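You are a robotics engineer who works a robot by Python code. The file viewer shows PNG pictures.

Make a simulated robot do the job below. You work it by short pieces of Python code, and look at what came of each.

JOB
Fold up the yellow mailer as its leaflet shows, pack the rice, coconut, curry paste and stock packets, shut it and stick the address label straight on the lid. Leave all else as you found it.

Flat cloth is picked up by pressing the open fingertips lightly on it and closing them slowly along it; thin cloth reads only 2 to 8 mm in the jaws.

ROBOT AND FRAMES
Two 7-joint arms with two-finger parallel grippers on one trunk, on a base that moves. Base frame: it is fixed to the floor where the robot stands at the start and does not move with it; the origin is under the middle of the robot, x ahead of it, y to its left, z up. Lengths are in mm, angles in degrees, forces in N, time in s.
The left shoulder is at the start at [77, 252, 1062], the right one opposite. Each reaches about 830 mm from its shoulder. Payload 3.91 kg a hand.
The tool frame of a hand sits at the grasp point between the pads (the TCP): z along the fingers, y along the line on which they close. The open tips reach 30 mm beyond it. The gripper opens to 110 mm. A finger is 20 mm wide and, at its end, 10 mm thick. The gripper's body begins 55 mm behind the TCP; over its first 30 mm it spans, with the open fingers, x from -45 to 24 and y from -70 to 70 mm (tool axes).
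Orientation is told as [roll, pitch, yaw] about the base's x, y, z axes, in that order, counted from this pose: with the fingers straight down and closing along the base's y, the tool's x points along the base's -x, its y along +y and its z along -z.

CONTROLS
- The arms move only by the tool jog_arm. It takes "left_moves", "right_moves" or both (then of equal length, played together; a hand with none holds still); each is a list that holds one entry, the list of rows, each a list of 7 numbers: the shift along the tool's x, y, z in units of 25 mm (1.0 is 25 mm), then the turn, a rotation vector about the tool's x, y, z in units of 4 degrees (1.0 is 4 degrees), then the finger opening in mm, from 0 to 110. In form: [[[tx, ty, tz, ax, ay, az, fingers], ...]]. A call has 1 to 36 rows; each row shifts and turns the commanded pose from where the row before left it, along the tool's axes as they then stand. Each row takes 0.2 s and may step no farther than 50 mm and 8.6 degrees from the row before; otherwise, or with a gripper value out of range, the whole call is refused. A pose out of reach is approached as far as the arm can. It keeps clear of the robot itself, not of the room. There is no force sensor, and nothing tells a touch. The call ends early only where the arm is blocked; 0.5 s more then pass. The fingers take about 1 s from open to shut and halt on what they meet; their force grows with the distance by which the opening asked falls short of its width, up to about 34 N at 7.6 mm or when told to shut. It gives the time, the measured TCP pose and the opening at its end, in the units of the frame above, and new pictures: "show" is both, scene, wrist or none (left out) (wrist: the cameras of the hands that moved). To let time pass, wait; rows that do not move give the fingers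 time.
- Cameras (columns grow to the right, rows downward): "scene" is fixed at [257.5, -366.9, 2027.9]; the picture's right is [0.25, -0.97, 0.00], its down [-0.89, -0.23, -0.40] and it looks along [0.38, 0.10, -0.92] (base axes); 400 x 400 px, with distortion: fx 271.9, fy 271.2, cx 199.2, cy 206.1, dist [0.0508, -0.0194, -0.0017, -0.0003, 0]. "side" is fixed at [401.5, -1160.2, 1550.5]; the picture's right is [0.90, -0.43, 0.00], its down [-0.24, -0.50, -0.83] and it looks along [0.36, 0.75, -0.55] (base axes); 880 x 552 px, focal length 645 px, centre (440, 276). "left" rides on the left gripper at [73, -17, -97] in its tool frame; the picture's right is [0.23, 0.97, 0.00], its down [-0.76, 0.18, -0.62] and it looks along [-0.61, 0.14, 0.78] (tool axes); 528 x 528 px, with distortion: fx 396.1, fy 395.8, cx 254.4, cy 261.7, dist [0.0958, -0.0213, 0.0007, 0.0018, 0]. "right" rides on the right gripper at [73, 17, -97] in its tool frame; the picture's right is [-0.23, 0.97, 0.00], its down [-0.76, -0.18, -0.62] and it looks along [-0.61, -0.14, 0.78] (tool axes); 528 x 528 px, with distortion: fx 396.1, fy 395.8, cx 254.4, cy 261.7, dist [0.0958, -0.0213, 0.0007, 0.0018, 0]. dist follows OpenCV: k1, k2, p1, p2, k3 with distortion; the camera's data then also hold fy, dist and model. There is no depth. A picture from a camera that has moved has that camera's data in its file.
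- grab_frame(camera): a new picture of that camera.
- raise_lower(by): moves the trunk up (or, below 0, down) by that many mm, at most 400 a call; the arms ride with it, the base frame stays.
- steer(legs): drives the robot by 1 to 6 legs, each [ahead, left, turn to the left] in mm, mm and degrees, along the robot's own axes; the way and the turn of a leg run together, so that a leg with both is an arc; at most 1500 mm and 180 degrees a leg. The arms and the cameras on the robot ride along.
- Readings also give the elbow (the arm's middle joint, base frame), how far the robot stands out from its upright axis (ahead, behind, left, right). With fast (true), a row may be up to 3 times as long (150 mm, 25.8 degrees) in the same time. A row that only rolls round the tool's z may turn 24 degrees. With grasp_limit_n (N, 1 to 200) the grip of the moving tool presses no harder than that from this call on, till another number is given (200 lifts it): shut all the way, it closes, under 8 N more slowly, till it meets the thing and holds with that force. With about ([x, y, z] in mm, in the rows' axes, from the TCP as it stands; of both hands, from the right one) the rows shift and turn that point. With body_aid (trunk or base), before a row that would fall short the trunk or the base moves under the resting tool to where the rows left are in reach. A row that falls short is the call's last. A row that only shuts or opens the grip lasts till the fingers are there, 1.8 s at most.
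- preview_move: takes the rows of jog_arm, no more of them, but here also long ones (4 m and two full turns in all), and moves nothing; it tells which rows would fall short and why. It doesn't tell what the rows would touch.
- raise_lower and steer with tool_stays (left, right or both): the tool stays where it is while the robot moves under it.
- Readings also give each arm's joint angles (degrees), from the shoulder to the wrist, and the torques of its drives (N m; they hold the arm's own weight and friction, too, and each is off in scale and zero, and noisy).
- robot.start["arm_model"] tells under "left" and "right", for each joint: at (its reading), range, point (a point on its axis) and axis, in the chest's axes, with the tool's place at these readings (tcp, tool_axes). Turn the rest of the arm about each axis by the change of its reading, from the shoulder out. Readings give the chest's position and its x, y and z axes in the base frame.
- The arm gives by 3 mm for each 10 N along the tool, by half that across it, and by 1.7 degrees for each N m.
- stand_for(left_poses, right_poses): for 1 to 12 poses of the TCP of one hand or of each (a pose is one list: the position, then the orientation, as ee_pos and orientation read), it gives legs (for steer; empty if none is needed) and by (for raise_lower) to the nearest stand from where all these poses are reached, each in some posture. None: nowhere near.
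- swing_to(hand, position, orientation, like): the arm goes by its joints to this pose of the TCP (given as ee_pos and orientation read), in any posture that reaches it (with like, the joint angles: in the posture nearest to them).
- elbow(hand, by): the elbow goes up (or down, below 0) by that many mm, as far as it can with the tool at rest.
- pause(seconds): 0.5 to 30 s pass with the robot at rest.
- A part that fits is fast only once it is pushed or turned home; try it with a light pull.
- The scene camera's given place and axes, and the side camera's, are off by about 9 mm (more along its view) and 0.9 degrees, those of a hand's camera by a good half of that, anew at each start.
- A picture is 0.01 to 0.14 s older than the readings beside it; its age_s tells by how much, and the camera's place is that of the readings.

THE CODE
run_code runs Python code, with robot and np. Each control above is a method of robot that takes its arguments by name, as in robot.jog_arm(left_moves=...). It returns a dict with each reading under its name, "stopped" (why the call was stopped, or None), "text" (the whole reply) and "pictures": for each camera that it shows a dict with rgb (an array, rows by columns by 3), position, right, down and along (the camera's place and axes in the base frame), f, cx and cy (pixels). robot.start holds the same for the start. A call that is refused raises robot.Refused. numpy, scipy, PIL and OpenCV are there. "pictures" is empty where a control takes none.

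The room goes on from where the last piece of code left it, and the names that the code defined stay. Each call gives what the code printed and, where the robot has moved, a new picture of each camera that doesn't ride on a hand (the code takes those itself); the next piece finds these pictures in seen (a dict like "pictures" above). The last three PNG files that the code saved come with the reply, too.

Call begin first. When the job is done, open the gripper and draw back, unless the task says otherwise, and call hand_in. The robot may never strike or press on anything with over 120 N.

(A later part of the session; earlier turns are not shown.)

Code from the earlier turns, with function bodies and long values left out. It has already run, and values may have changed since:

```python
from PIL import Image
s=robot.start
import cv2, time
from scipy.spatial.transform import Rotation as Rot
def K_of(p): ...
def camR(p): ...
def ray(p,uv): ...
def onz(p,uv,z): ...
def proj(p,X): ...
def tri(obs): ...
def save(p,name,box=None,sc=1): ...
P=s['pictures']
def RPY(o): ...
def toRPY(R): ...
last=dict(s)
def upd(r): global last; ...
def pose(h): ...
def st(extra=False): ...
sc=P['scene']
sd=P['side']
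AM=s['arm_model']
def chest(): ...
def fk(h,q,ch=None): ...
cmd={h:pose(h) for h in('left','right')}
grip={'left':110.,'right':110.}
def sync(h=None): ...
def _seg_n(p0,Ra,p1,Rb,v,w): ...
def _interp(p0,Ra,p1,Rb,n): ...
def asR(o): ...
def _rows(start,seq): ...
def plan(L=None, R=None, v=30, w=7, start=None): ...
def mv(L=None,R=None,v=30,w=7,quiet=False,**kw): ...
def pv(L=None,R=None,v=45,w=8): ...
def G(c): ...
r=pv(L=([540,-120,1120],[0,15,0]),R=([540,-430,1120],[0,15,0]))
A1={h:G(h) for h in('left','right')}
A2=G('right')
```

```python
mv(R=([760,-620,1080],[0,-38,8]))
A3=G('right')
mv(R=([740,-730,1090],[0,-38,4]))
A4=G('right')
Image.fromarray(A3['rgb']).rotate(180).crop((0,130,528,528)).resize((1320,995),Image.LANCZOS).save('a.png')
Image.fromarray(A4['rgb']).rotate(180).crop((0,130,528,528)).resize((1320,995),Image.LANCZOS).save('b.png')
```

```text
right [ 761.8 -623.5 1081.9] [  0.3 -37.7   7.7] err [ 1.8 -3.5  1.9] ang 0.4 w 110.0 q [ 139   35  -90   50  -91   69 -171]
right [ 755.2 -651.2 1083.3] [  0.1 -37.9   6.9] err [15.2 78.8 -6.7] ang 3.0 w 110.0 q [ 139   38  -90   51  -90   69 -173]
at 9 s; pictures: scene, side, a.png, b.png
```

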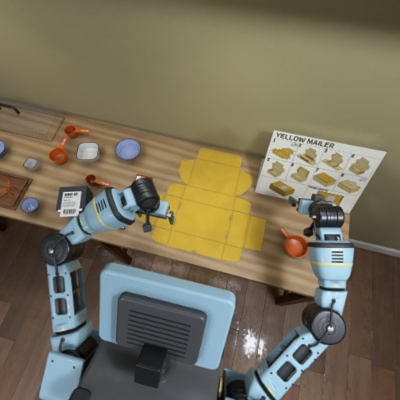

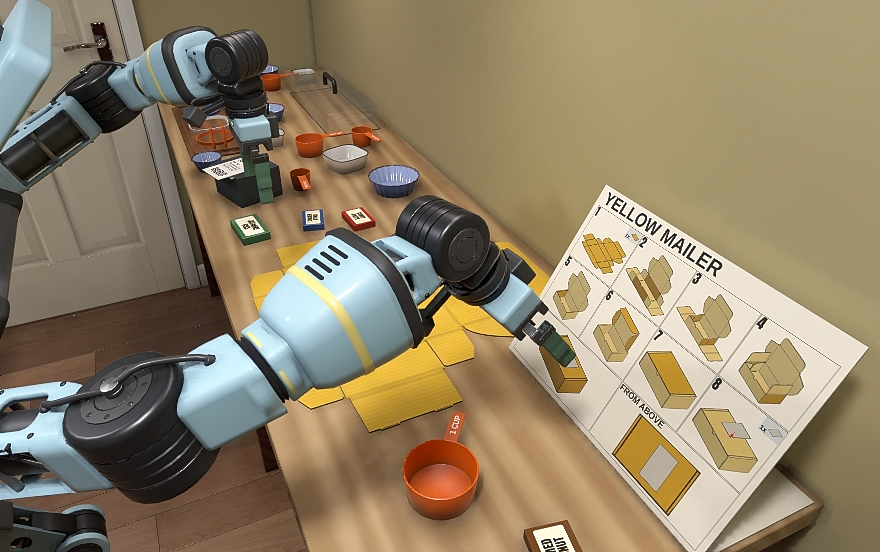

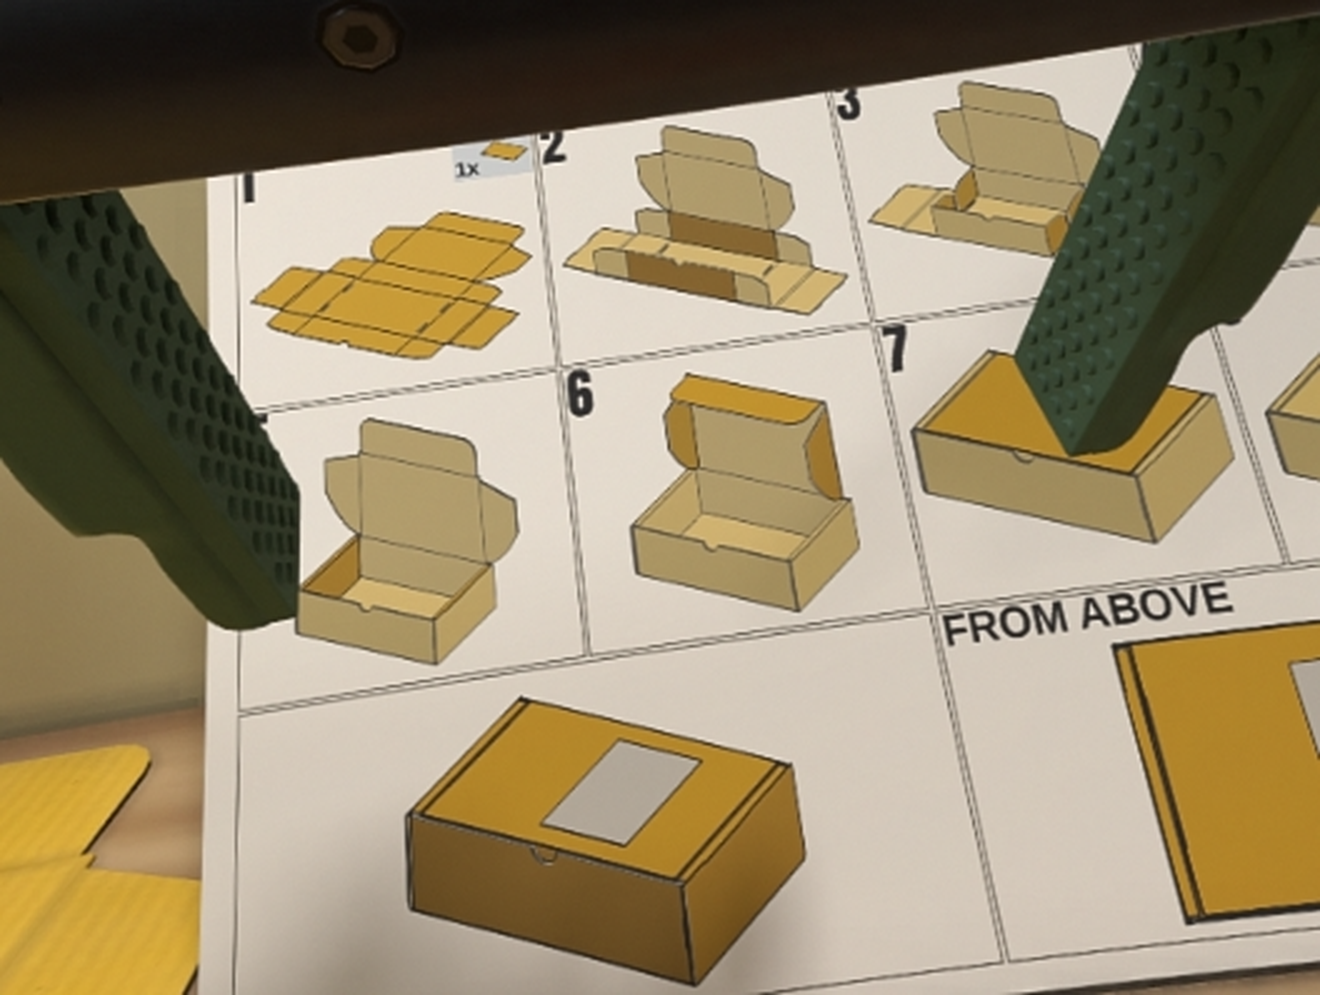

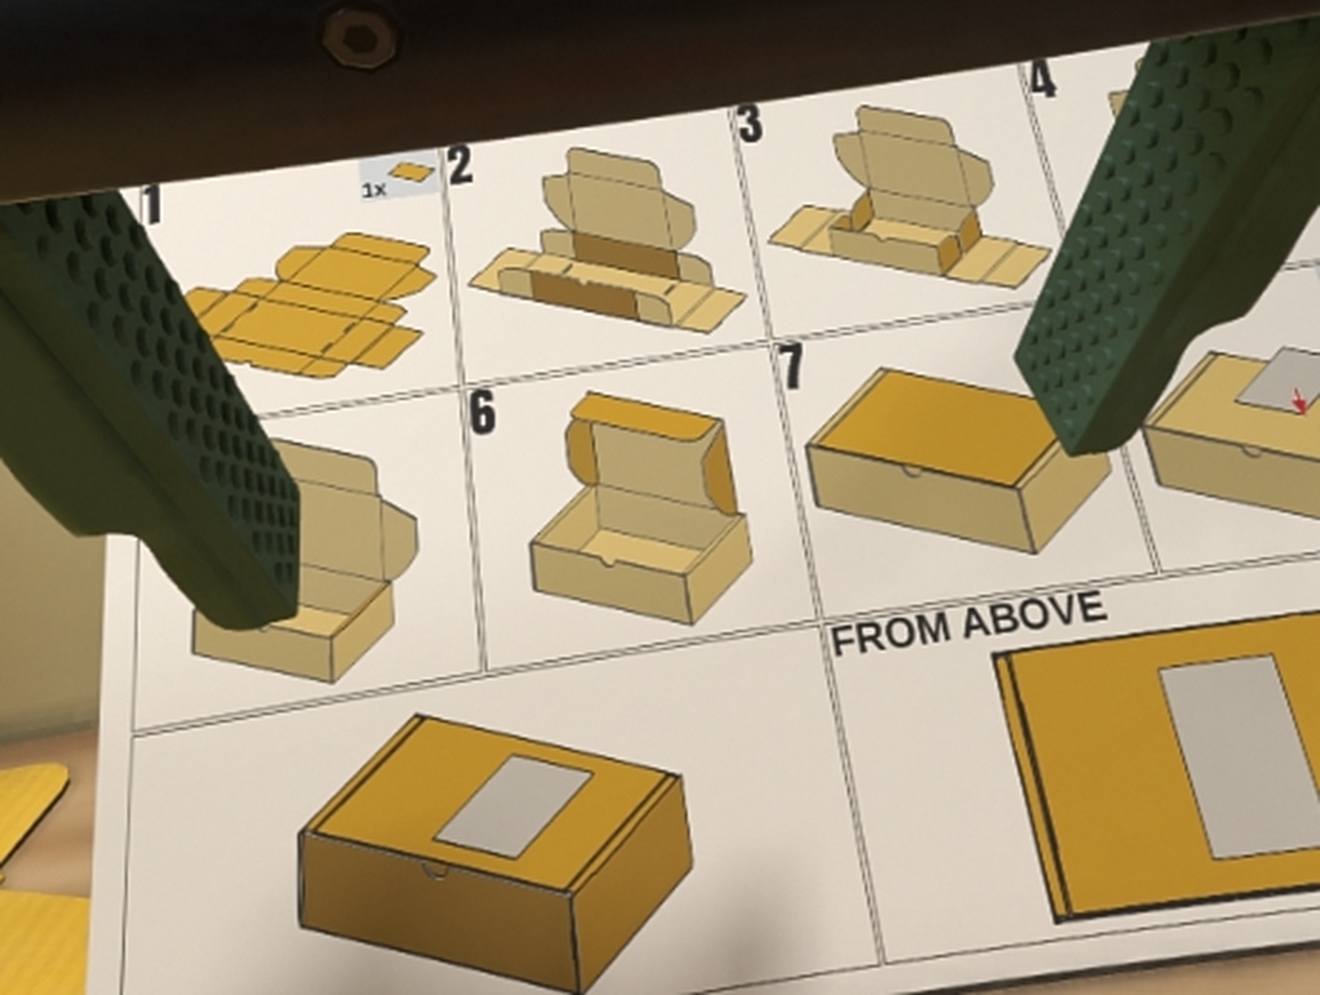

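```python
print(last['text']); print([k for k in last])
# label position from leaflet (A2 picture rotated & x2.5)
def unrot(uv,sc=2.5): return np.array([527-((np.array(u)+.5)/sc-.5) for u in uv])
K,d=K_of(A2)
box=unrot([(892,921),(1169,890),(1214,1081),(924,1111)]);lab=unrot([(1014,933),(1099,923),(1129,1061),(1040,1071)])
un=lambda x:cv2.undistortPoints(x.reshape(-1,1,2),K,d).reshape(-1,2)
H=cv2.getPerspectiveTransform(un(box).astype('f4'),np.float32([[0,0],[1,0],[1,1],[0,1]]))
print(np.round(cv2.perspectiveTransform(un(lab).reshape(-1,1,2),H).reshape(-1,2),3).tolist())
L1,R1=A1['left'],A1['right']
for n,a,b in [('slotLF',(410,234),None)]: pass
# stereo between views for the table height
print(tri([(P['right'],np.array((605,534))/2),(L1,np.array((411,234))/2)]))
print(tri([(P['right'],np.array((630,671))/2),(L1,np.array((373,469))/2)]))
print(tri([(P['right'],np.array((748,383))/2),(L1,np.array((670,67))/2)]))
print(tri([(P['right'],np.array((284,720))/2),(R1,np.array((665,462))/2)]))
print(tri([(P['right'],np.array((231,635))/2),(R1,np.array((647,303))/2)]))
print(tri([(P['right'],np.array((2,520))/2),(R1,np.array((396,56))/2)]))
```

```text
clock: 9.3
left_ee_pos: [560.0, -119.6, 1098.7]
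left_orientation: [0.0, 0.0, 0.2]
left_gripper_width: 110.0
left_joint angles: [145.8, 26.2, -88.1, 76.0, 108.3, -106.8, 53.1]
left_joint torques: [19.2, 0.22, 7.17, -1.79, 0.25, -0.15, -0.08]
left_elbow: [362.3, 96.6, 1190.5]
right_ee_pos: [755.2, -651.2, 1083.3]
right_orientation: [0.1, -37.9, 6.9]
right_gripper_width: 110.0
right_joint angles: [138.8, 37.6, -90.0, 50.8, -90.5, 68.7, -173.0]
right_joint torques: [21.75, -2.35, 5.92, -1.0, -0.02, -0.45, -0.21]
right_elbow: [347.3, -707.6, 1146.3]
right hand out of reach, approached as far as the arm can: row 2 (row 2: joint 7 at its end (1 is at the shoulder); short by 26.0 mm and 1.0 degrees)
right joints allow a turn about the tool's z of: [340.0, 0.0]
trunk travel left (down, up): [-325.0, 189.0]
robot x, y, heading: [-2.1, -277.8, 0.3]
stands out: [789.0, 311.0, 441.0, 493.0]
chest position: [60.2, -275.8, 1075.9]
chest axes: [[0.847, -0.0001, -0.5315], [-0.0001, 1.0, -0.0002], [0.5315, 0.0002, 0.847]]
['stopped', 'text', 'clock', 'left_ee_pos', 'left_orientation', 'left_gripper_width', 'left_joint angles', 'left_joint torques', 'left_elbow', 'right_ee_pos', 'right_orientation', 'right_gripper_width', 'right_joint angles', 'right_joint torques', 'right_elbow', 'trunk travel left (down, up)', 'robot x, y, heading', 'stands out', 'chest position', 'chest axes', 'pictures', 'arm_model', "left joints allow a turn about the tool's z of", "right joints allow a turn about the tool's z of", 'right hand out of reach, approached as far as the arm can']
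[[0.428, 0.14], [0.732, 0.136], [0.732, 0.861], [0.423, 0.865]]
(array([ 598.2, -154. ,  884. ]), [2.217087182223956, 3.0218629545478346])
(array([ 716.4, -155.9,  877.2]), [2.238177152226659, 2.8612885431863995])
(array([523.5, -77.6, 887.2]), [3.4721729927636797, 4.316710278808847])
(array([ 721.1, -390.7,  871.6]), [1.2768338148746472, 1.716906527389137])
(array([ 637.7, -389.6,  871.1]), [1.3931310162636712, 1.9379440535506023])
(array([ 528.2, -465.6,  870.8]), [1.299288154276542, 1.857367699578254])
at 9 s; pictures: none, as the robot has not moved
```

```python
def mv(L=None,R=None,v=30,w=7,quiet=False,**kw):
    seq=plan(L,R,v,w); n=len(next(iter(seq.values())))
    for k in range(0,n,36):
        args={h+'_moves':[_rows(cmd[h],seq[h][k:k+36])] for h in seq}
        r=upd(robot.jog_arm(**args,**kw))
        for h in seq:
            e=seq[h][k:k+36][-1];cmd[h]=(e[0],e[1]);grip[h]=e[2]
        odd=[l for l in r['text'].split('\n') if 'out of reach' in l or 'short' in l or 'block' in l]
        if r['stopped'] or odd:
            print('STOPPED',r['stopped'],odd)
            for h in seq: sync(h)
            r['bad']=True
            break
    if not quiet:
        for h in seq:
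            p,Rm=pose(h)
            print(h,p,np.array(last[h+'_orientation']),'err',p-cmd[h][0],'ang %.1f'%np.degrees(Rot.from_matrix(Rm.T@cmd[h][1]).magnitude()),'w',last[h+'_gripper_width'],'q',np.round(last[h+'_joint angles']).astype(int))
    return r
sync('right')
mv(R=([560,-430,1100],[0,0,0]))
print(onz(sd,[(80,440),(75,535),(100,440),(105,535)],120))
print(onz(sd,[(215,294),(270,470)],0))
print(onz(sc,[(827/3,913/3),(385/3,792/3)],0))
print(onz(P['left'],[(555/2,38/2)],0), onz(P['right'],[(60/2,170/2)],0))
save(P['side'],'a.png',(0,300,300,552),4)
```

```text
right [ 560.4 -429.4 1099.8] [-0.2 -0.5 -0.1] err [ 0.4  0.6 -0.2] ang 0.5 w 110.0 q [ 149   26  -92   76  -69  105 -127]
[[ 16.9 462.4 120. ]
 [  2.5 124.7 120. ]
 [ 69.3 437.4 120. ]
 [ 70.2  92.4 120. ]]
[[ 501.8 1236.8    0. ]
 [ 497.   224.2    0. ]]
[[ 512.9 -851.6   -0. ]
 [ 518.2  242.8    0. ]]
[[489.6 262.8   0. ]] [[ 505.9 -833.5    0. ]]
at 12 s; pictures: scene, side, a.png
```

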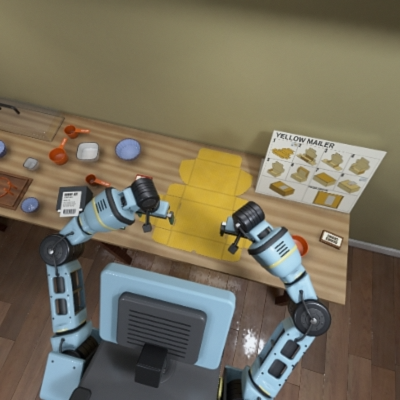

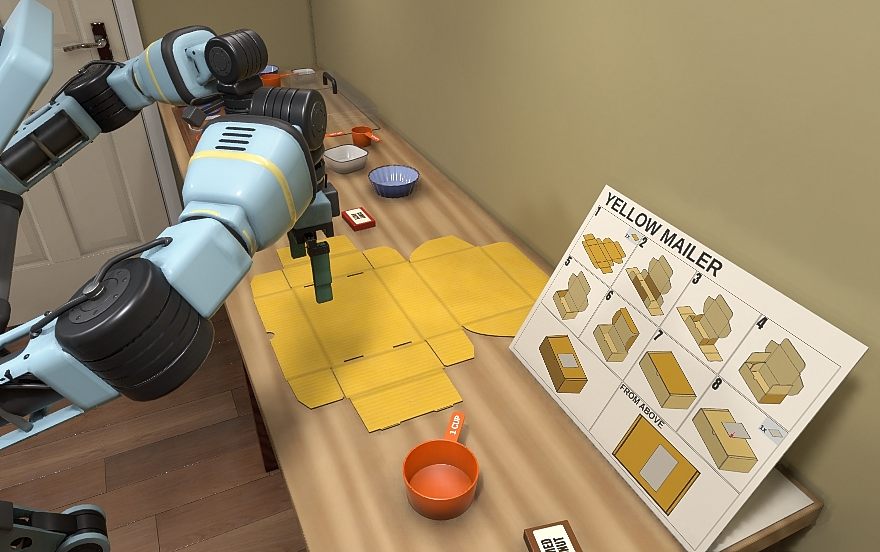

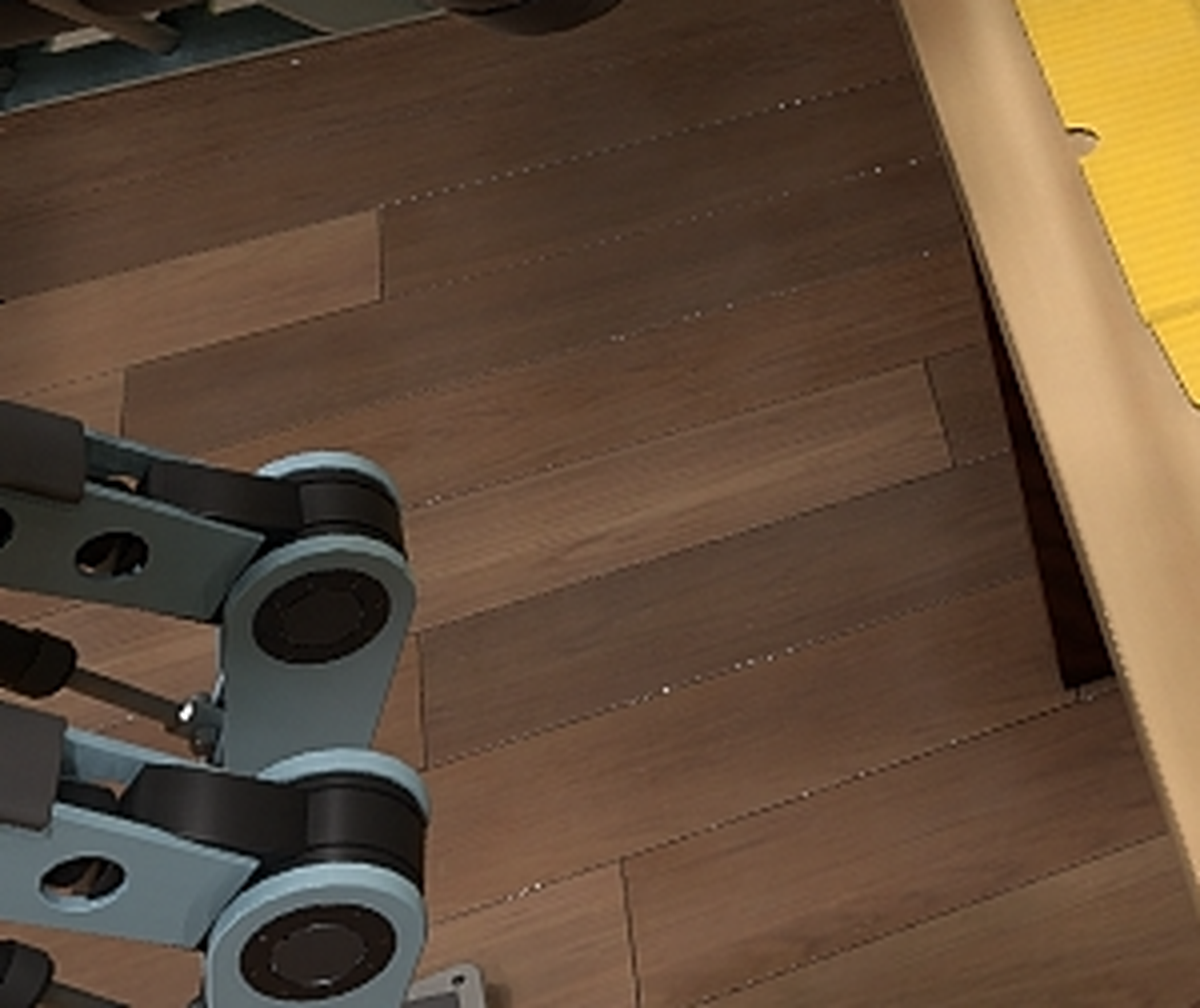

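```python
mv(L=([450,-100,1100],[0,0,0]),R=([450,-450,1100],[0,0,0]))
r=upd(robot.steer(legs=[[170,0,0]]));print(r['stopped'])
r=upd(robot.raise_lower(by=80));print(r['text'])
sync()
```

```text
left [ 450.8  -99.5 1099.4] [ 0.  -0.1  0.2] err [ 0.8  0.5 -0.6] ang 0.2 w 110.0 q [ 150   39  -85  104  117 -106   69]
right [ 451.7 -448.  1098.8] [-0.1 -0.5 -0.1] err [ 1.7  2.  -1.2] ang 0.5 w 110.0 q [ 152   39  -88  104  -62  104 -111]
None
clock: 16.4
left_ee_pos: [621.5, -101.3, 1177.5]
left_orientation: [0.0, 0.1, 0.2]
left_gripper_width: 110.0
left_joint angles: [133.0, 36.1, -70.7, 100.3, 110.0, -115.1, 71.2]
left_joint torques: [16.6, -0.13, 7.17, -1.66, 0.27, -0.15, -0.06]
left_elbow: [504.9, 148.1, 1228.6]
right_ee_pos: [622.2, -447.9, 1177.9]
right_orientation: [-0.2, -0.4, 0.0]
right_gripper_width: 110.0
right_joint angles: [132.8, 35.4, -70.4, 100.2, -70.7, 115.1, -108.6]
right_joint torques: [17.55, -0.56, 6.99, -2.53, 0.16, 0.12, -0.24]
right_elbow: [507.9, -695.3, 1227.5]
trunk travel left (down, up): [-404.0, 110.0]
robot x, y, heading: [170.6, -276.4, -0.0]
stands out: [498.0, 290.0, 500.0, 496.0]
chest position: [216.9, -275.4, 1148.0]
chest axes: [[0.8937, -0.0001, -0.4487], [0.0, 1.0, -0.0001], [0.4487, 0.0001, 0.8937]]
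at 16 s; pictures: scene, side
```

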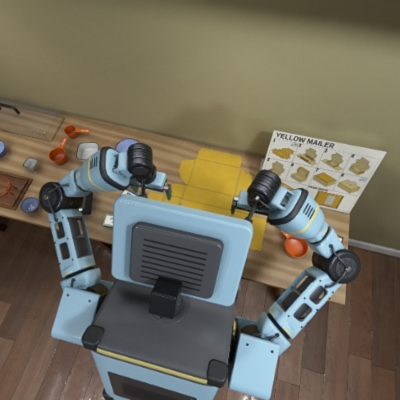

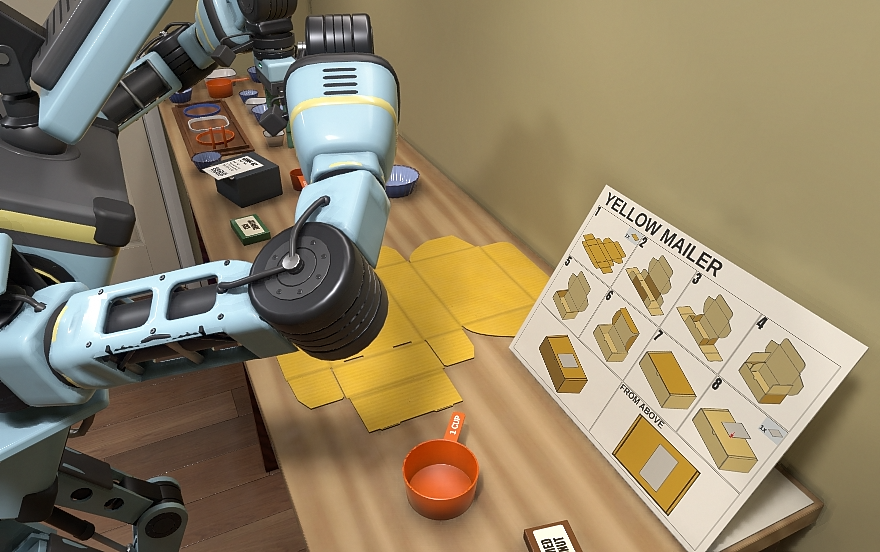

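```python
views=[]
def shot(h,store=True):
    r=upd(robot.grab_frame(camera=h)); p=r['pictures'][h]; p['hand']=h
    if h in('left','right'):
        p['tp'],p['tR']=pose(h); p['cp'],p['cR']=cmd[h][0].copy(),cmd[h][1].copy()
    if store: views.append(p)
    return p
r=robot.grab_frame(camera='left');print(r.keys())
mv(L=([600,-20,1120],[0,0,0]),R=([600,-530,1120],[0,0,0]))
for tg in [([600,-200,1100],[0,0,0]),([570,-220,990],[0,0,-10]),([660,-150,1000],[0,0,-50]),([680,-150,1080],[0,0,-90]),([720,-250,1100],[0,-10,-10]),([600,-200,1050],[0,0,40]),([650,-100,1000],[-15,-10,0])]:
    r=mv(L=tg); shot('left')
mv(L=([600,-20,1120],[0,0,0]))
for tg in [([600,-350,1100],[0,0,0]),([570,-330,990],[0,0,10]),([660,-400,1000],[0,0,50]),([680,-400,1080],[0,0,90]),([720,-300,1100],[0,-10,10]),([600,-350,1050],[0,0,-35]),([650,-450,1000],[15,-10,0])]:
    r=mv(R=tg); shot('right')
mv(R=([600,-530,1120],[0,0,0]))
def sheet(ps,name,cols=4,sz=330):
    rows=(len(ps)+cols-1)//cols; im=Image.new('RGB',(cols*sz,rows*sz))
    for i,p in enumerate(ps): im.paste(Image.fromarray(p['rgb']).resize((sz,sz)),((i%cols)*sz,(i//cols)*sz))
    im.save(name)
sheet(views,'a.png')
```

```text
dict_keys(['stopped', 'text', 'taken', 'pictures'])
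left [ 597.   -19.3 1119.7] [-0.2 -0.1  0. ] err [-3.   0.7 -0.3] ang 0.2 w 110.0 q [ 140   54  -88  113  111 -104   62]
right [ 597.2 -530.3 1121.2] [ 0.4 -0.1 -0.1] err [-2.8 -0.3  1.2] ang 0.4 w 110.0 q [ 139   54  -87  113  -69  104 -118]
left [ 597.8 -198.1 1100.9] [-0.1  0.   0. ] err [-2.2  1.9  0.9] ang 0.1 w 110.0 q [137  26 -88 106 111 -95  81]
left [ 567.2 -219.9  991.4] [ -0.1  -0.2 -10. ] err [-2.8  0.1  1.4] ang 0.2 w 110.0 q [127  25 -95 116  99 -85  81]
left [ 659.5 -149.8  999.2] [  0.   -0.2 -50.2] err [-0.5  0.2 -0.8] ang 0.3 w 110.0 q [126  32 -95 103  99 -89  20]
left [ 676.7 -148.9 1081.6] [  0.2   0.  -90.4] err [-3.3  1.1  1.6] ang 0.4 w 110.0 q [130  30 -87  94 103 -99 -24]
left [ 717.9 -249.5 1101.2] [  0.1 -10.2 -10.1] err [-2.1  0.5  1.2] ang 0.2 w 110.0 q [136  14 -93  82 100 -89  57]
left [ 598.8 -199.6 1050.4] [-0.3 -0.1 39.9] err [-1.2  0.4  0.4] ang 0.3 w 110.0 q [138  27 -96 110 109 -87 121]
left [ 647.5  -97.8 1000.5] [-14.9 -10.2  -0.1] err [-2.5  2.2  0.5] ang 0.2 w 110.0 q [126  51 -95 117  94 -72  64]
left [ 598.4  -19.5 1121.6] [-0.1  0.  -0.2] err [-1.6  0.5  1.6] ang 0.2 w 110.0 q [ 143   54  -91  113  112 -102   61]
right [ 601.2 -347.4 1101. ] [ 0.2  0.  -0.1] err [1.2 2.6 1. ] ang 0.2 w 110.0 q [137  26 -88 106 -69  95 -99]
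right [ 570.4 -329.   991.3] [ 0.  -0.4 10. ] err [0.4 1.  1.3] ang 0.4 w 110.0 q [128  24 -95 116 -81  86 -99]
right [ 659.9 -399.7 1001.1] [ 0.  -0.2 49.9] err [-0.1  0.3  1.1] ang 0.2 w 110.0 q [ 125   32  -93  102  -83   90 -160]
STOPPED None ['right hand out of reach, approached as far as the arm can: row 3 (row 3: joint 7 at its end (1 is at the shoulder); short by 14.0 mm and 7.0 degrees)']
right [ 665.3 -399.8 1027.1] [-0.1 -0.3 62.1] err [0. 0. 0.] ang 0.0 w 110.0 q [ 119   31  -80  100  -86  101 -172]
right [ 720.1 -299.3 1098.3] [-0.2 -9.7 10. ] err [ 0.1  0.7 -1.7] ang 0.4 w 110.0 q [ 127   13  -79   80  -91  100 -122]
right [ 599.1 -352.3 1048.8] [  0.2   0.1 -35.1] err [-0.9 -2.3 -1.2] ang 0.2 w 110.0 q [124  27 -82 110 -79  98 -61]
right [ 650.9 -450.8  998.8] [ 15.1 -10.    0.4] err [ 0.9 -0.8 -1.2] ang 0.4 w 110.0 q [ 112   50  -79  116  -91   80 -116]
right [ 602.7 -530.4 1119.5] [-0.1  0.2  0.4] err [ 2.7 -0.4 -0.5] ang 0.5 w 110.0 q [ 131   53  -79  113  -72  107 -117]
at 46 s; pictures: scene, side, a.png
```

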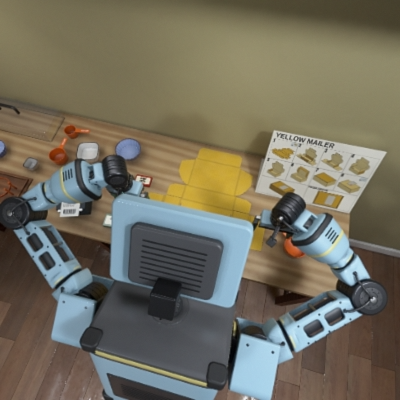

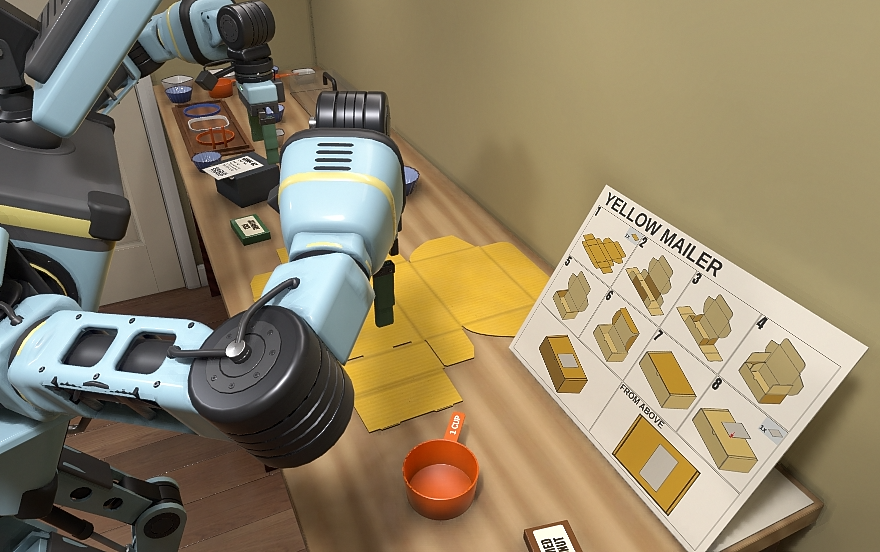

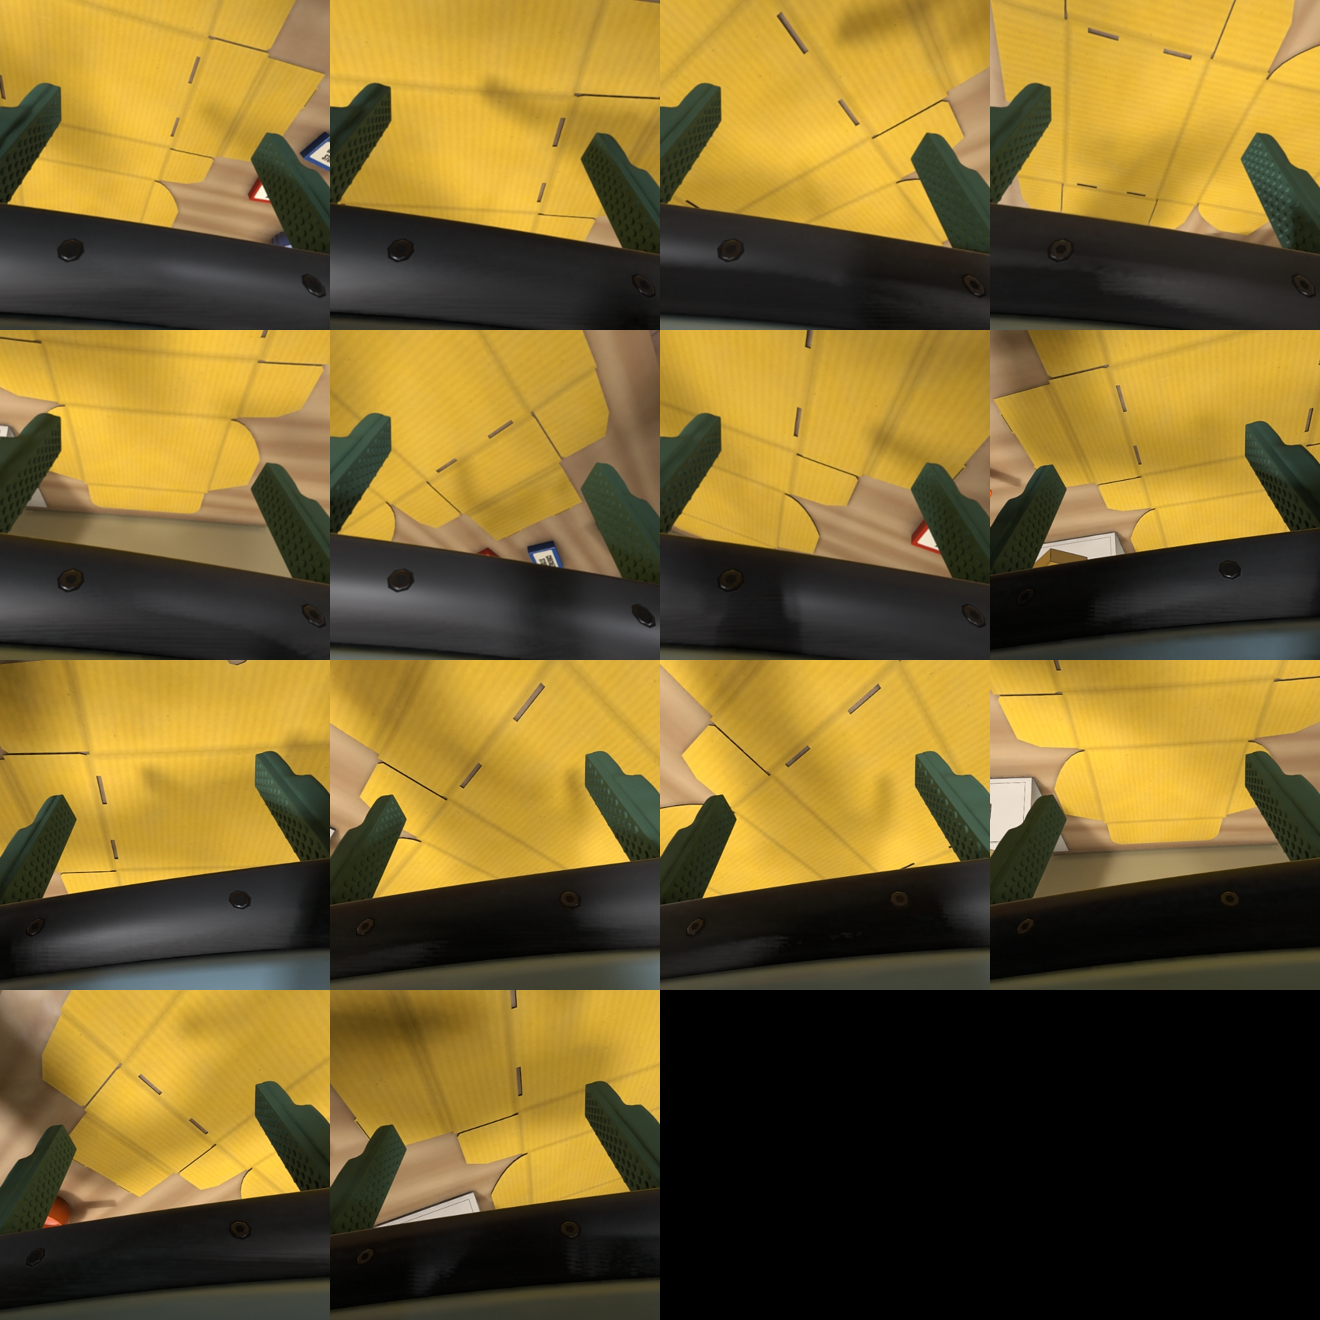

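```python
def handmask(h):
    m=np.zeros((528,528),np.uint8)
    if h=='left': poly=[(0,0),(527,0),(527,250),(480,250),(445,205),(420,205),(395,255),(455,388),(25,320),(104,195),(104,128),(60,125),(25,163),(0,163)]
    else: poly=[(0,0),(527,0),(527,195),(500,175),(475,175),(442,138),(402,142),(402,205),(468,315),(80,373),(128,255),(104,208),(72,210),(50,250),(0,295)]
    cv2.fillPoly(m,[np.int32(poly)],255);return m
HM={h:handmask(h) for h in('left','right')}
def ortho(p,z,x0=470,x1=1090,y0=-600,y1=50,res=0.5,img=None):
    xs=np.arange(x1,x0,-res);ys=np.arange(y1,y0,-res)
    X,Y=np.meshgrid(xs,ys,indexing='ij')
    Xc=(np.stack([X,Y,np.full_like(X,z)],-1)-np.array(p['position']))@camR(p).T
    K,d=K_of(p);zz=np.maximum(Xc[...,2],1e-3);a=Xc[...,0]/zz;b=Xc[...,1]/zz;r2=a*a+b*b
    ok=(Xc[...,2]>1)&(r2<1.3)
    k=1+d[0]*r2+d[1]*r2*r2
    u=K[0,0]*(a*k+2*d[2]*a*b+d[3]*(r2+2*a*a))+K[0,2];v=K[1,1]*(b*k+d[2]*(r2+2*b*b)+2*d[3]*a*b)+K[1,2]
    u=np.where(ok,u,-10).astype('f4');v=np.where(ok,v,-10).astype('f4')
    o=cv2.remap(p['rgb'] if img is None else img,u,v,cv2.INTER_LINEAR)
    mk=HM.get(p.get('hand'),np.full(p['rgb'].shape[:2],255,np.uint8))
    m=cv2.remap(mk,u,v,cv2.INTER_NEAREST)>0
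    return o,m
def yel(rgb):
    f=rgb.astype('f4');return np.clip(((f[...,1]-f[...,2])/(f[...,1]+10)-0.25)/0.35,0,1)
for h in('left','right'):
    for D in(P,A1):
        D[h]['hand']=h
allv=views+[P['right'],A1['left'],A1['right'],P['left']]
O=[ortho(p,873) for p in allv]
acc=sum(o.astype('f4')*m[...,None] for o,m in O);cnt=sum(m.astype('f4') for o,m in O)
Image.fromarray((acc/np.maximum(cnt,1)[...,None]).astype('u1')).save('a.png')
```

```text
at 46 s; pictures: a.png
```

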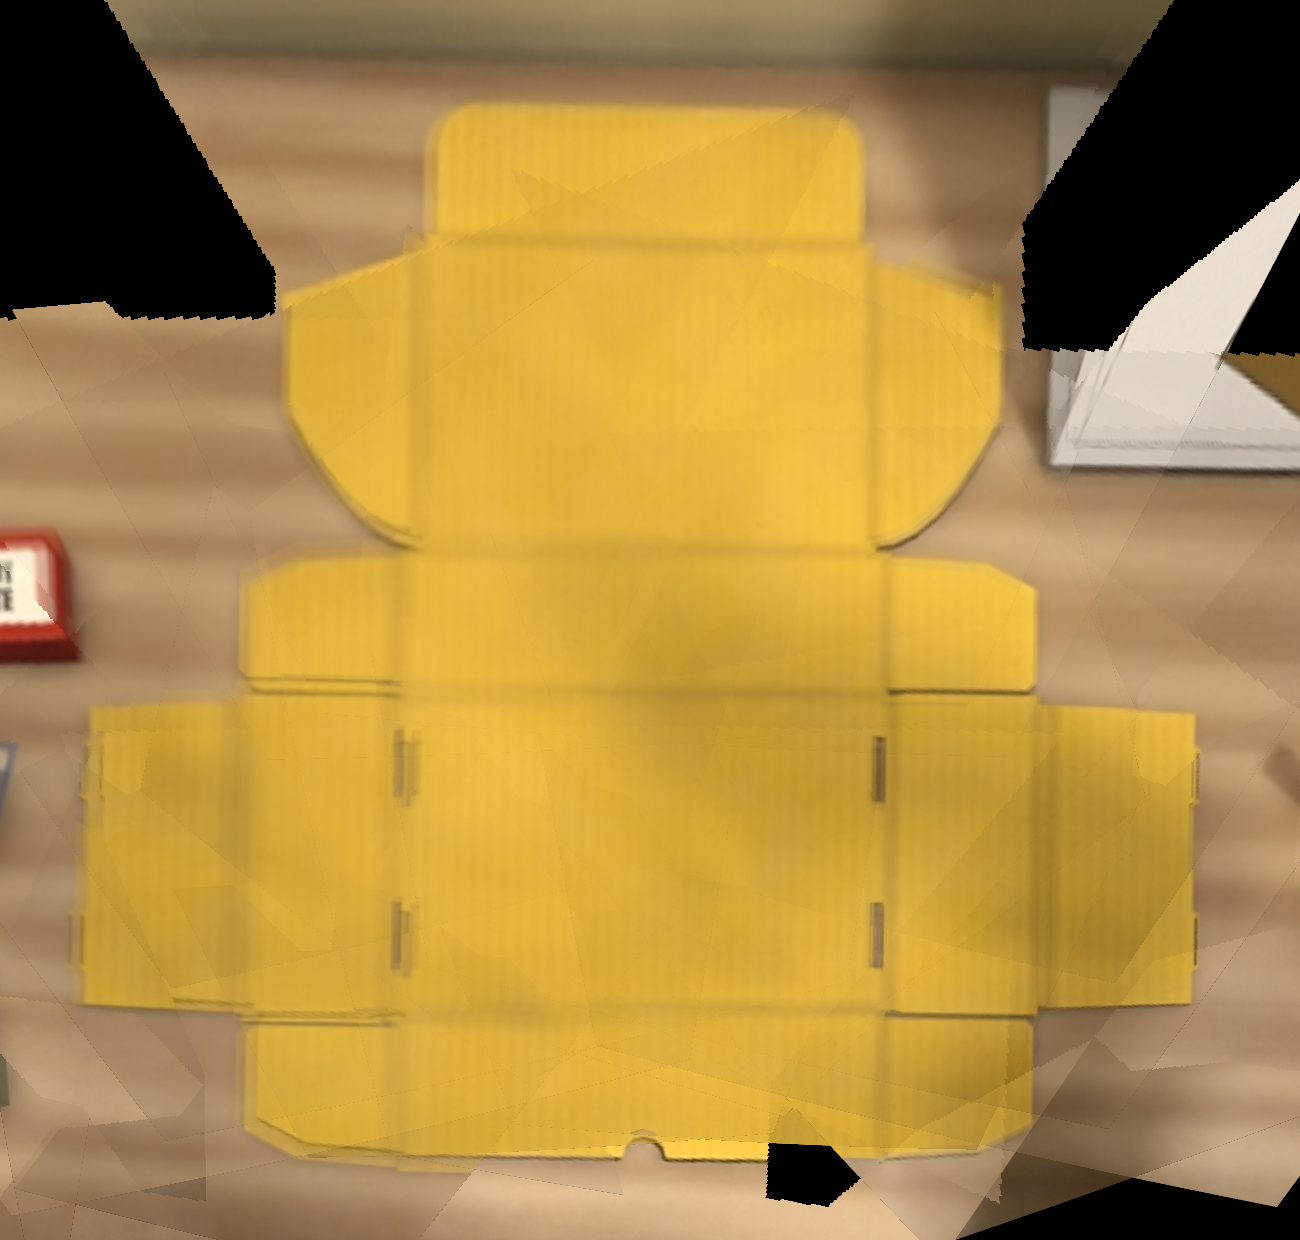

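```python
from scipy.optimize import least_squares
feat=[(400,765),(400,938),(879,768),(877,935),(247,690),(247,1020),(1035,697),(1033,1013),(412,550),(878,550),(90,708),(82,1003),(1195,715),(1190,1003),(247,1125),(1030,1128),(643,1145),(1036,588),(245,578),(425,240),(868,247),(290,300),(1000,292),(445,115),(850,120),(395,690),(893,692),(392,1020),(890,1015)]
Y=[yel(o) for o,m in O]
def px2xy(u,v): return np.array([1090-v*.5,50-u*.5])
obs=[]
for j,(u,v) in enumerate(feat):
    r_=40 if j<4 else 28; S=22
    cand=[i for i in range(len(allv)) if O[i][1][max(v-r_-8,0):v+r_+8,max(u-r_-8,0):u+r_+8].mean()>0.995]
    if len(cand)<2: continue
    X=np.r_[px2xy(u,v),873]
    ref=min(cand,key=lambda i:np.linalg.norm(allv[i]['position']-X)**2/abs(allv[i]['position'][2]-873))
    T=Y[ref][v-r_:v+r_+1,u-r_:u+r_+1]
    for i in cand:
        Yp=cv2.copyMakeBorder(Y[i],80,80,80,80,cv2.BORDER_REPLICATE)
        W=Yp[80+v-r_-S:80+v+r_+S+1,80+u-r_-S:80+u+r_+S+1]
        c=cv2.matchTemplate(W,T,cv2.TM_CCOEFF_NORMED);_,mx,_,(a,b)=cv2.minMaxLoc(c)
        if mx<0.75 or a in(0,2*S) or b in (0,2*S): continue
        obs.append((i,j,proj(allv[i],np.r_[px2xy(u+a-S,v+b-S),873])[0]))
js=sorted({j for _,j,_ in obs if sum(o[1]==j for o in obs)>1});obs=[o for o in obs if o[1] in js]
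print(len(obs),[sum(o[0]==i for o in obs) for i in range(len(allv))])
def corr(p,e,dv=None):
    q=dict(p);Rc=camR(p).T
    pos=np.array(p['position'])+Rc@e[:3];Rn=Rc@Rot.from_rotvec(np.radians(e[3:6])).as_matrix()
    if dv is not None: pos=pos+dv[:3];Rn=Rot.from_rotvec(np.radians(dv[3:])).as_matrix()@Rn
    q['position']=pos;q['right'],q['down'],q['along']=Rn.T;return q
nv=len(allv)
def res(x):
    E={'left':x[:6],'right':x[6:12]};z=x[12];D=x[13:13+6*nv].reshape(nv,6);XY=x[13+6*nv:].reshape(-1,2)
    out=[]
    for i in range(nv):
        oo=[o for o in obs if o[0]==i]
        if not oo: continue
        q=corr(allv[i],E[allv[i]['hand']],D[i])
        out.append((proj(q,[np.r_[XY[js.index(o[1])],z] for o in oo])-np.array([o[2] for o in oo])).ravel()/0.7)
    out+= [x[:3]/4,x[3:6]/.5,x[6:9]/4,x[9:12]/.5,(D[:,:3]/0.9).ravel(),(D[:,3:]/0.12).ravel()]
    return np.concatenate(out)
x0=np.r_[np.zeros(12),873,np.zeros(6*nv),np.array([px2xy(*feat[j]) for j in js]).ravel()]
sol=least_squares(res,x0,loss='soft_l1')
x=sol.x;cov=np.linalg.inv(sol.jac.T@sol.jac)
print(np.round(x[:13],2).tolist(),np.round(np.sqrt(np.diag(cov))[:13],2).tolist(),np.sqrt(np.mean(sol.fun[:2*len(obs)]**2))*.7)
D=x[13:13+6*nv].reshape(nv,6);print(np.round(D.std(0),2).tolist())
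CE={'left':x[:6].copy(),'right':x[6:12].copy()};ZB=x[12]
O2=[ortho(corr(p,CE[p['hand']],D[i]),ZB) for i,p in enumerate(allv)]
acc=sum(o.astype('f4')*m[...,None] for o,m in O2);cnt=sum(m.astype('f4') for o,m in O2)
MOS=(acc/np.maximum(cnt,1)[...,None]).astype('u1');Image.fromarray(MOS).save('a.png')
```

```text
98 [8, 3, 4, 7, 7, 9, 5, 7, 3, 4, 3, 7, 8, 4, 3, 8, 8, 0]
[-3.38, 1.39, 5.08, -0.29, -0.17, -0.47, 0.54, 1.08, -5.03, -0.16, 0.21, -0.16, 875.41] [1.3, 1.78, 2.0, 0.19, 0.21, 0.19, 1.49, 1.92, 2.08, 0.21, 0.23, 0.22, 2.37] 0.24944968813070814
[0.31, 0.42, 0.35, 0.04, 0.03, 0.03]
at 46 s; pictures: a.png
```

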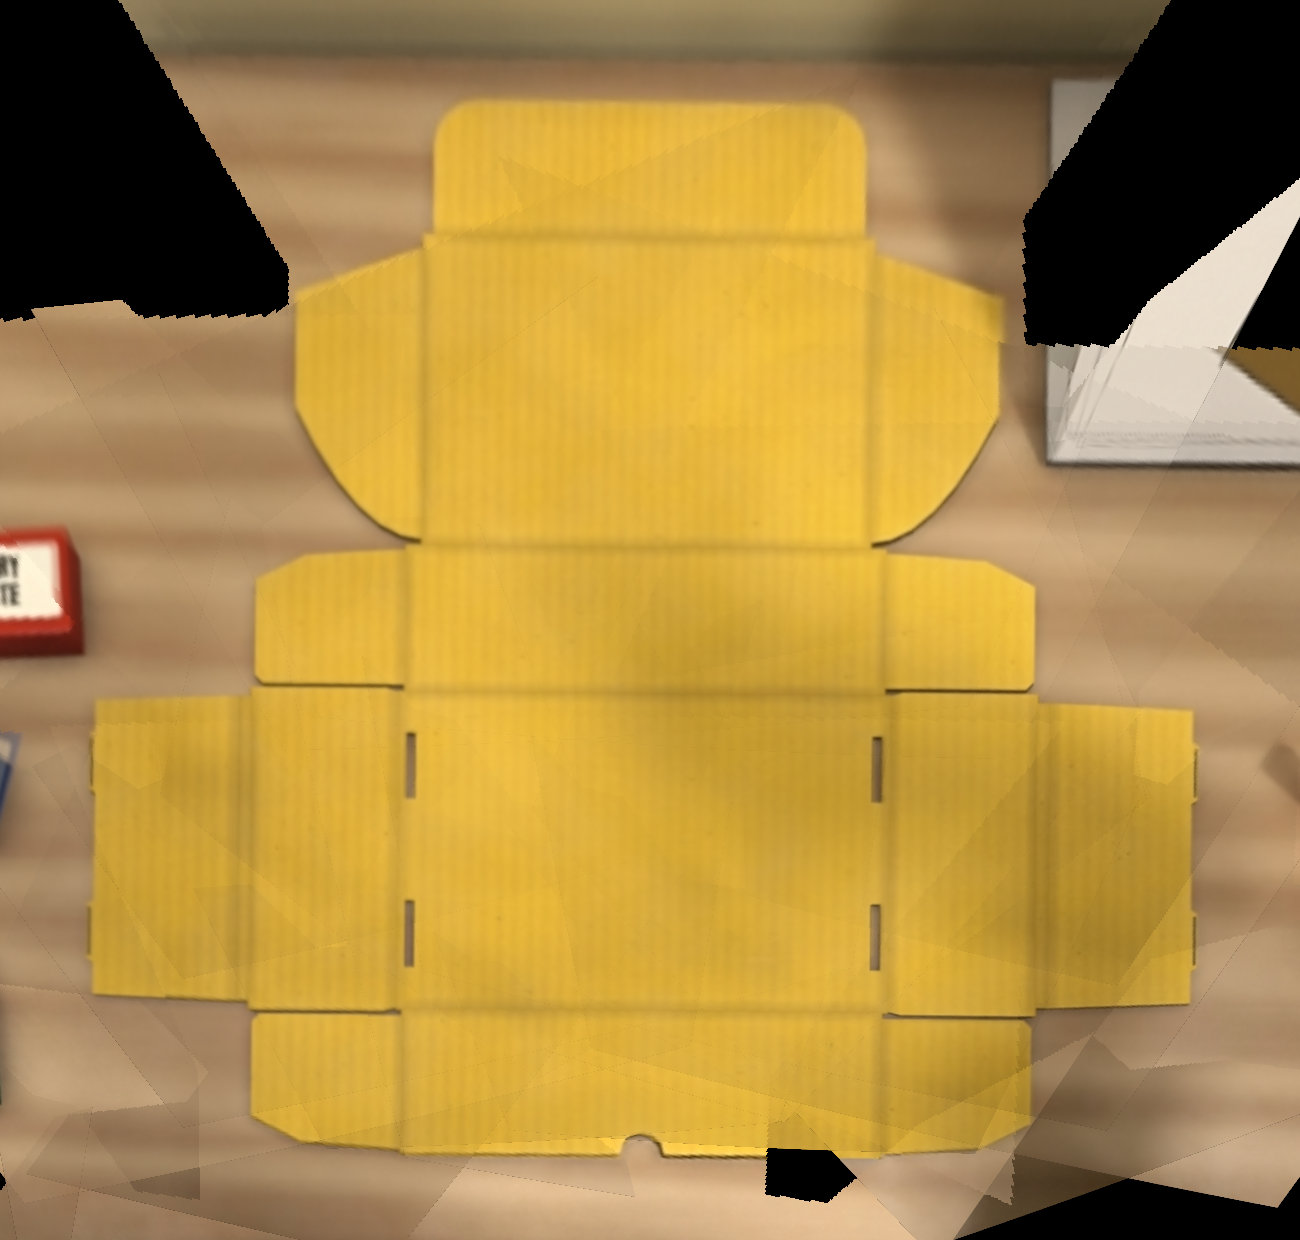

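```python
def trim(h,a=0.5):
    p,Rm=pose(h);c,C=cmd[h]
    cmd[h]=(c+a*(p-c),C@Rot.from_rotvec(a*Rot.from_matrix(C.T@Rm).as_rotvec()).as_matrix())
def fmv(L=None,R=None,a=0.5,**kw):
    r=mv(L,R,**kw)
    for h,x in(('left',L),('right',R)):
        if x is not None: trim(h,a)
    return r
def tq(h): return np.array(last[h+'_joint torques'],float)
def jac(h):
    p,Rm,pts,ax=fk(h,last[h+'_joint angles'])
    return np.array([np.cross(ax[i],(p+30*Rm[:,2]-pts[i])/1000) for i in range(7)])
def force(h,t0):
    # force of the surroundings on the tip
    return -np.linalg.lstsq(jac(h),tq(h)-t0,rcond=None)[0]
fmv(L=([665,-200,960],[0,0,0],0),a=0.8)
fmv(L=([665,-200,930],[0,0,0],0))
fmv(L=([665,-200,915],[0,0,0],0))
t0=tq('left')
for z in np.arange(912,899,-1.5):
    mv(L=([665,-200,z],),quiet=True)
    F=force('left',t0);print(z,pose('left')[0],F,tq('left'))
    if F[2]>14: break
```

```text
left [ 664.5 -198.7  960.4] [0.2 0.  0. ] err [-0.5  1.3  0.4] ang 0.2 w 0.0 q [ 123   24 -100   98   96  -83   73]
left [ 664.7 -199.3  931. ] [0.2 0.  0. ] err [-0.3  0.7  1. ] ang 0.2 w 0.0 q [ 121   24 -100   98   93  -81   73]
left [ 663.8 -201.2  913.8] [-0.3 -0.1  0. ] err [-1.2 -1.2 -1.2] ang 0.3 w 0.0 q [ 119   24 -101   98   92  -80   74]
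912.0 [ 664.1 -200.7  913.1] [-0.4  1.7  0.6] [18.3  0.3  8.  -0.1  0.2 -0.  -0.1]
910.5 [ 664.4 -199.6  911.3] [-0.5  1.8  0.6] [18.3  0.3  8.1 -0.1  0.1  0.  -0.1]
909.0 [ 664.5 -199.5  908.9] [0.6 0.3 0.2] [18.   1.1  7.9  0.4  0.1  0.  -0.1]
907.5 [ 663.7 -200.3  908.4] [-0.4  0.9  0.5] [18.3  0.8  8.  -0.1  0.1 -0.  -0. ]
906.0 [ 664.2 -198.6  906.7] [-0.3  1.7  0.7] [18.3  0.3  7.9 -0.   0.1 -0.  -0.1]
904.5 [ 664.2 -199.6  905.3] [-0.3  1.8  0.7] [18.2  0.3  8.   0.   0.1  0.  -0.1]
903.0 [ 663.9 -198.6  903.5] [-0.2  1.6  0.7] [18.2  0.4  8.  -0.   0.1 -0.  -0.1]
901.5 [ 663.5 -199.2  902.9] [-0.8  2.2  2.7] [17.4  0.2  7.6 -0.1  0.   0.  -0.1]
900.0 [ 663.4 -199.2  902.9] [-0.9  2.6  5.8] [16.   0.1  6.7 -0.1  0.1  0.1 -0.1]
at 54 s; pictures: scene, side
```

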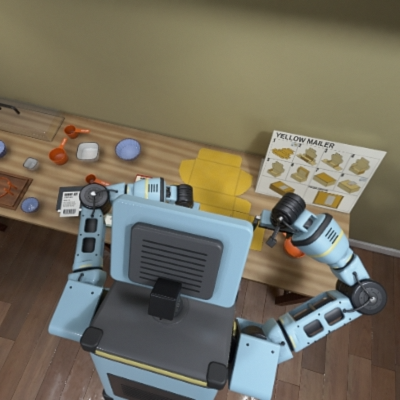

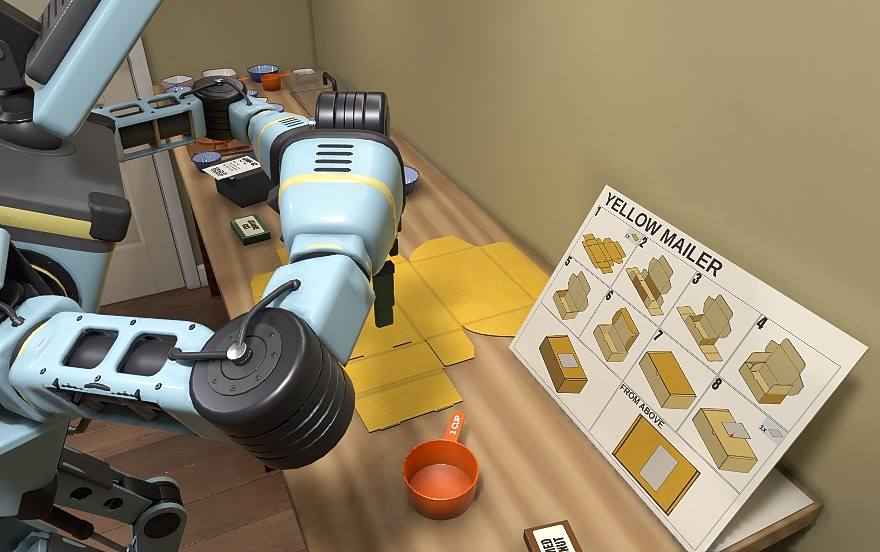

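```python
def res2(x): return np.r_[res(x),(x[12]-873.0)/0.4]
sol=least_squares(res2,sol.x,loss='soft_l1');x=sol.x
print(np.round(x[:13],2).tolist())
D=x[13:13+6*nv].reshape(nv,6);CE={'left':x[:6].copy(),'right':x[6:12].copy()};ZB=873.
O2=[ortho(corr(p,CE[p['hand']],D[i]),ZB) for i,p in enumerate(allv)]
acc=sum(o.astype('f4')*m[...,None] for o,m in O2);cnt=sum(m.astype('f4') for o,m in O2)
MOS=(acc/np.maximum(cnt,1)[...,None]).astype('u1');Image.fromarray(MOS).save('a.png')
def C(h):
    p=robot.grab_frame(camera=h)['pictures'][h];p['hand']=h
    return corr(p,CE[h]) if h in CE else p
fmv(R=([640,-370,990],[15,0,50]))
p=C('right');Image.fromarray(p['rgb']).rotate(180).crop((0,130,528,528)).resize((1320,995),Image.LANCZOS).save('b.png')
q=C('left');Image.fromarray(q['rgb']).rotate(180).crop((0,130,528,528)).resize((1320,995),Image.LANCZOS).save('c.png')
```

```text
[-3.18, 0.13, 6.72, -0.28, -0.18, -0.49, 0.29, -0.17, -3.44, -0.14, 0.23, -0.17, 873.07]
right [ 639.2 -371.2  989. ] [15.   0.4 50.3] err [-0.8 -1.2 -1. ] ang 0.5 w 110.0 q [ 114   30  -83   98  -76   92 -162]
at 56 s; pictures: scene, side, a.png, b.png, c.png
```

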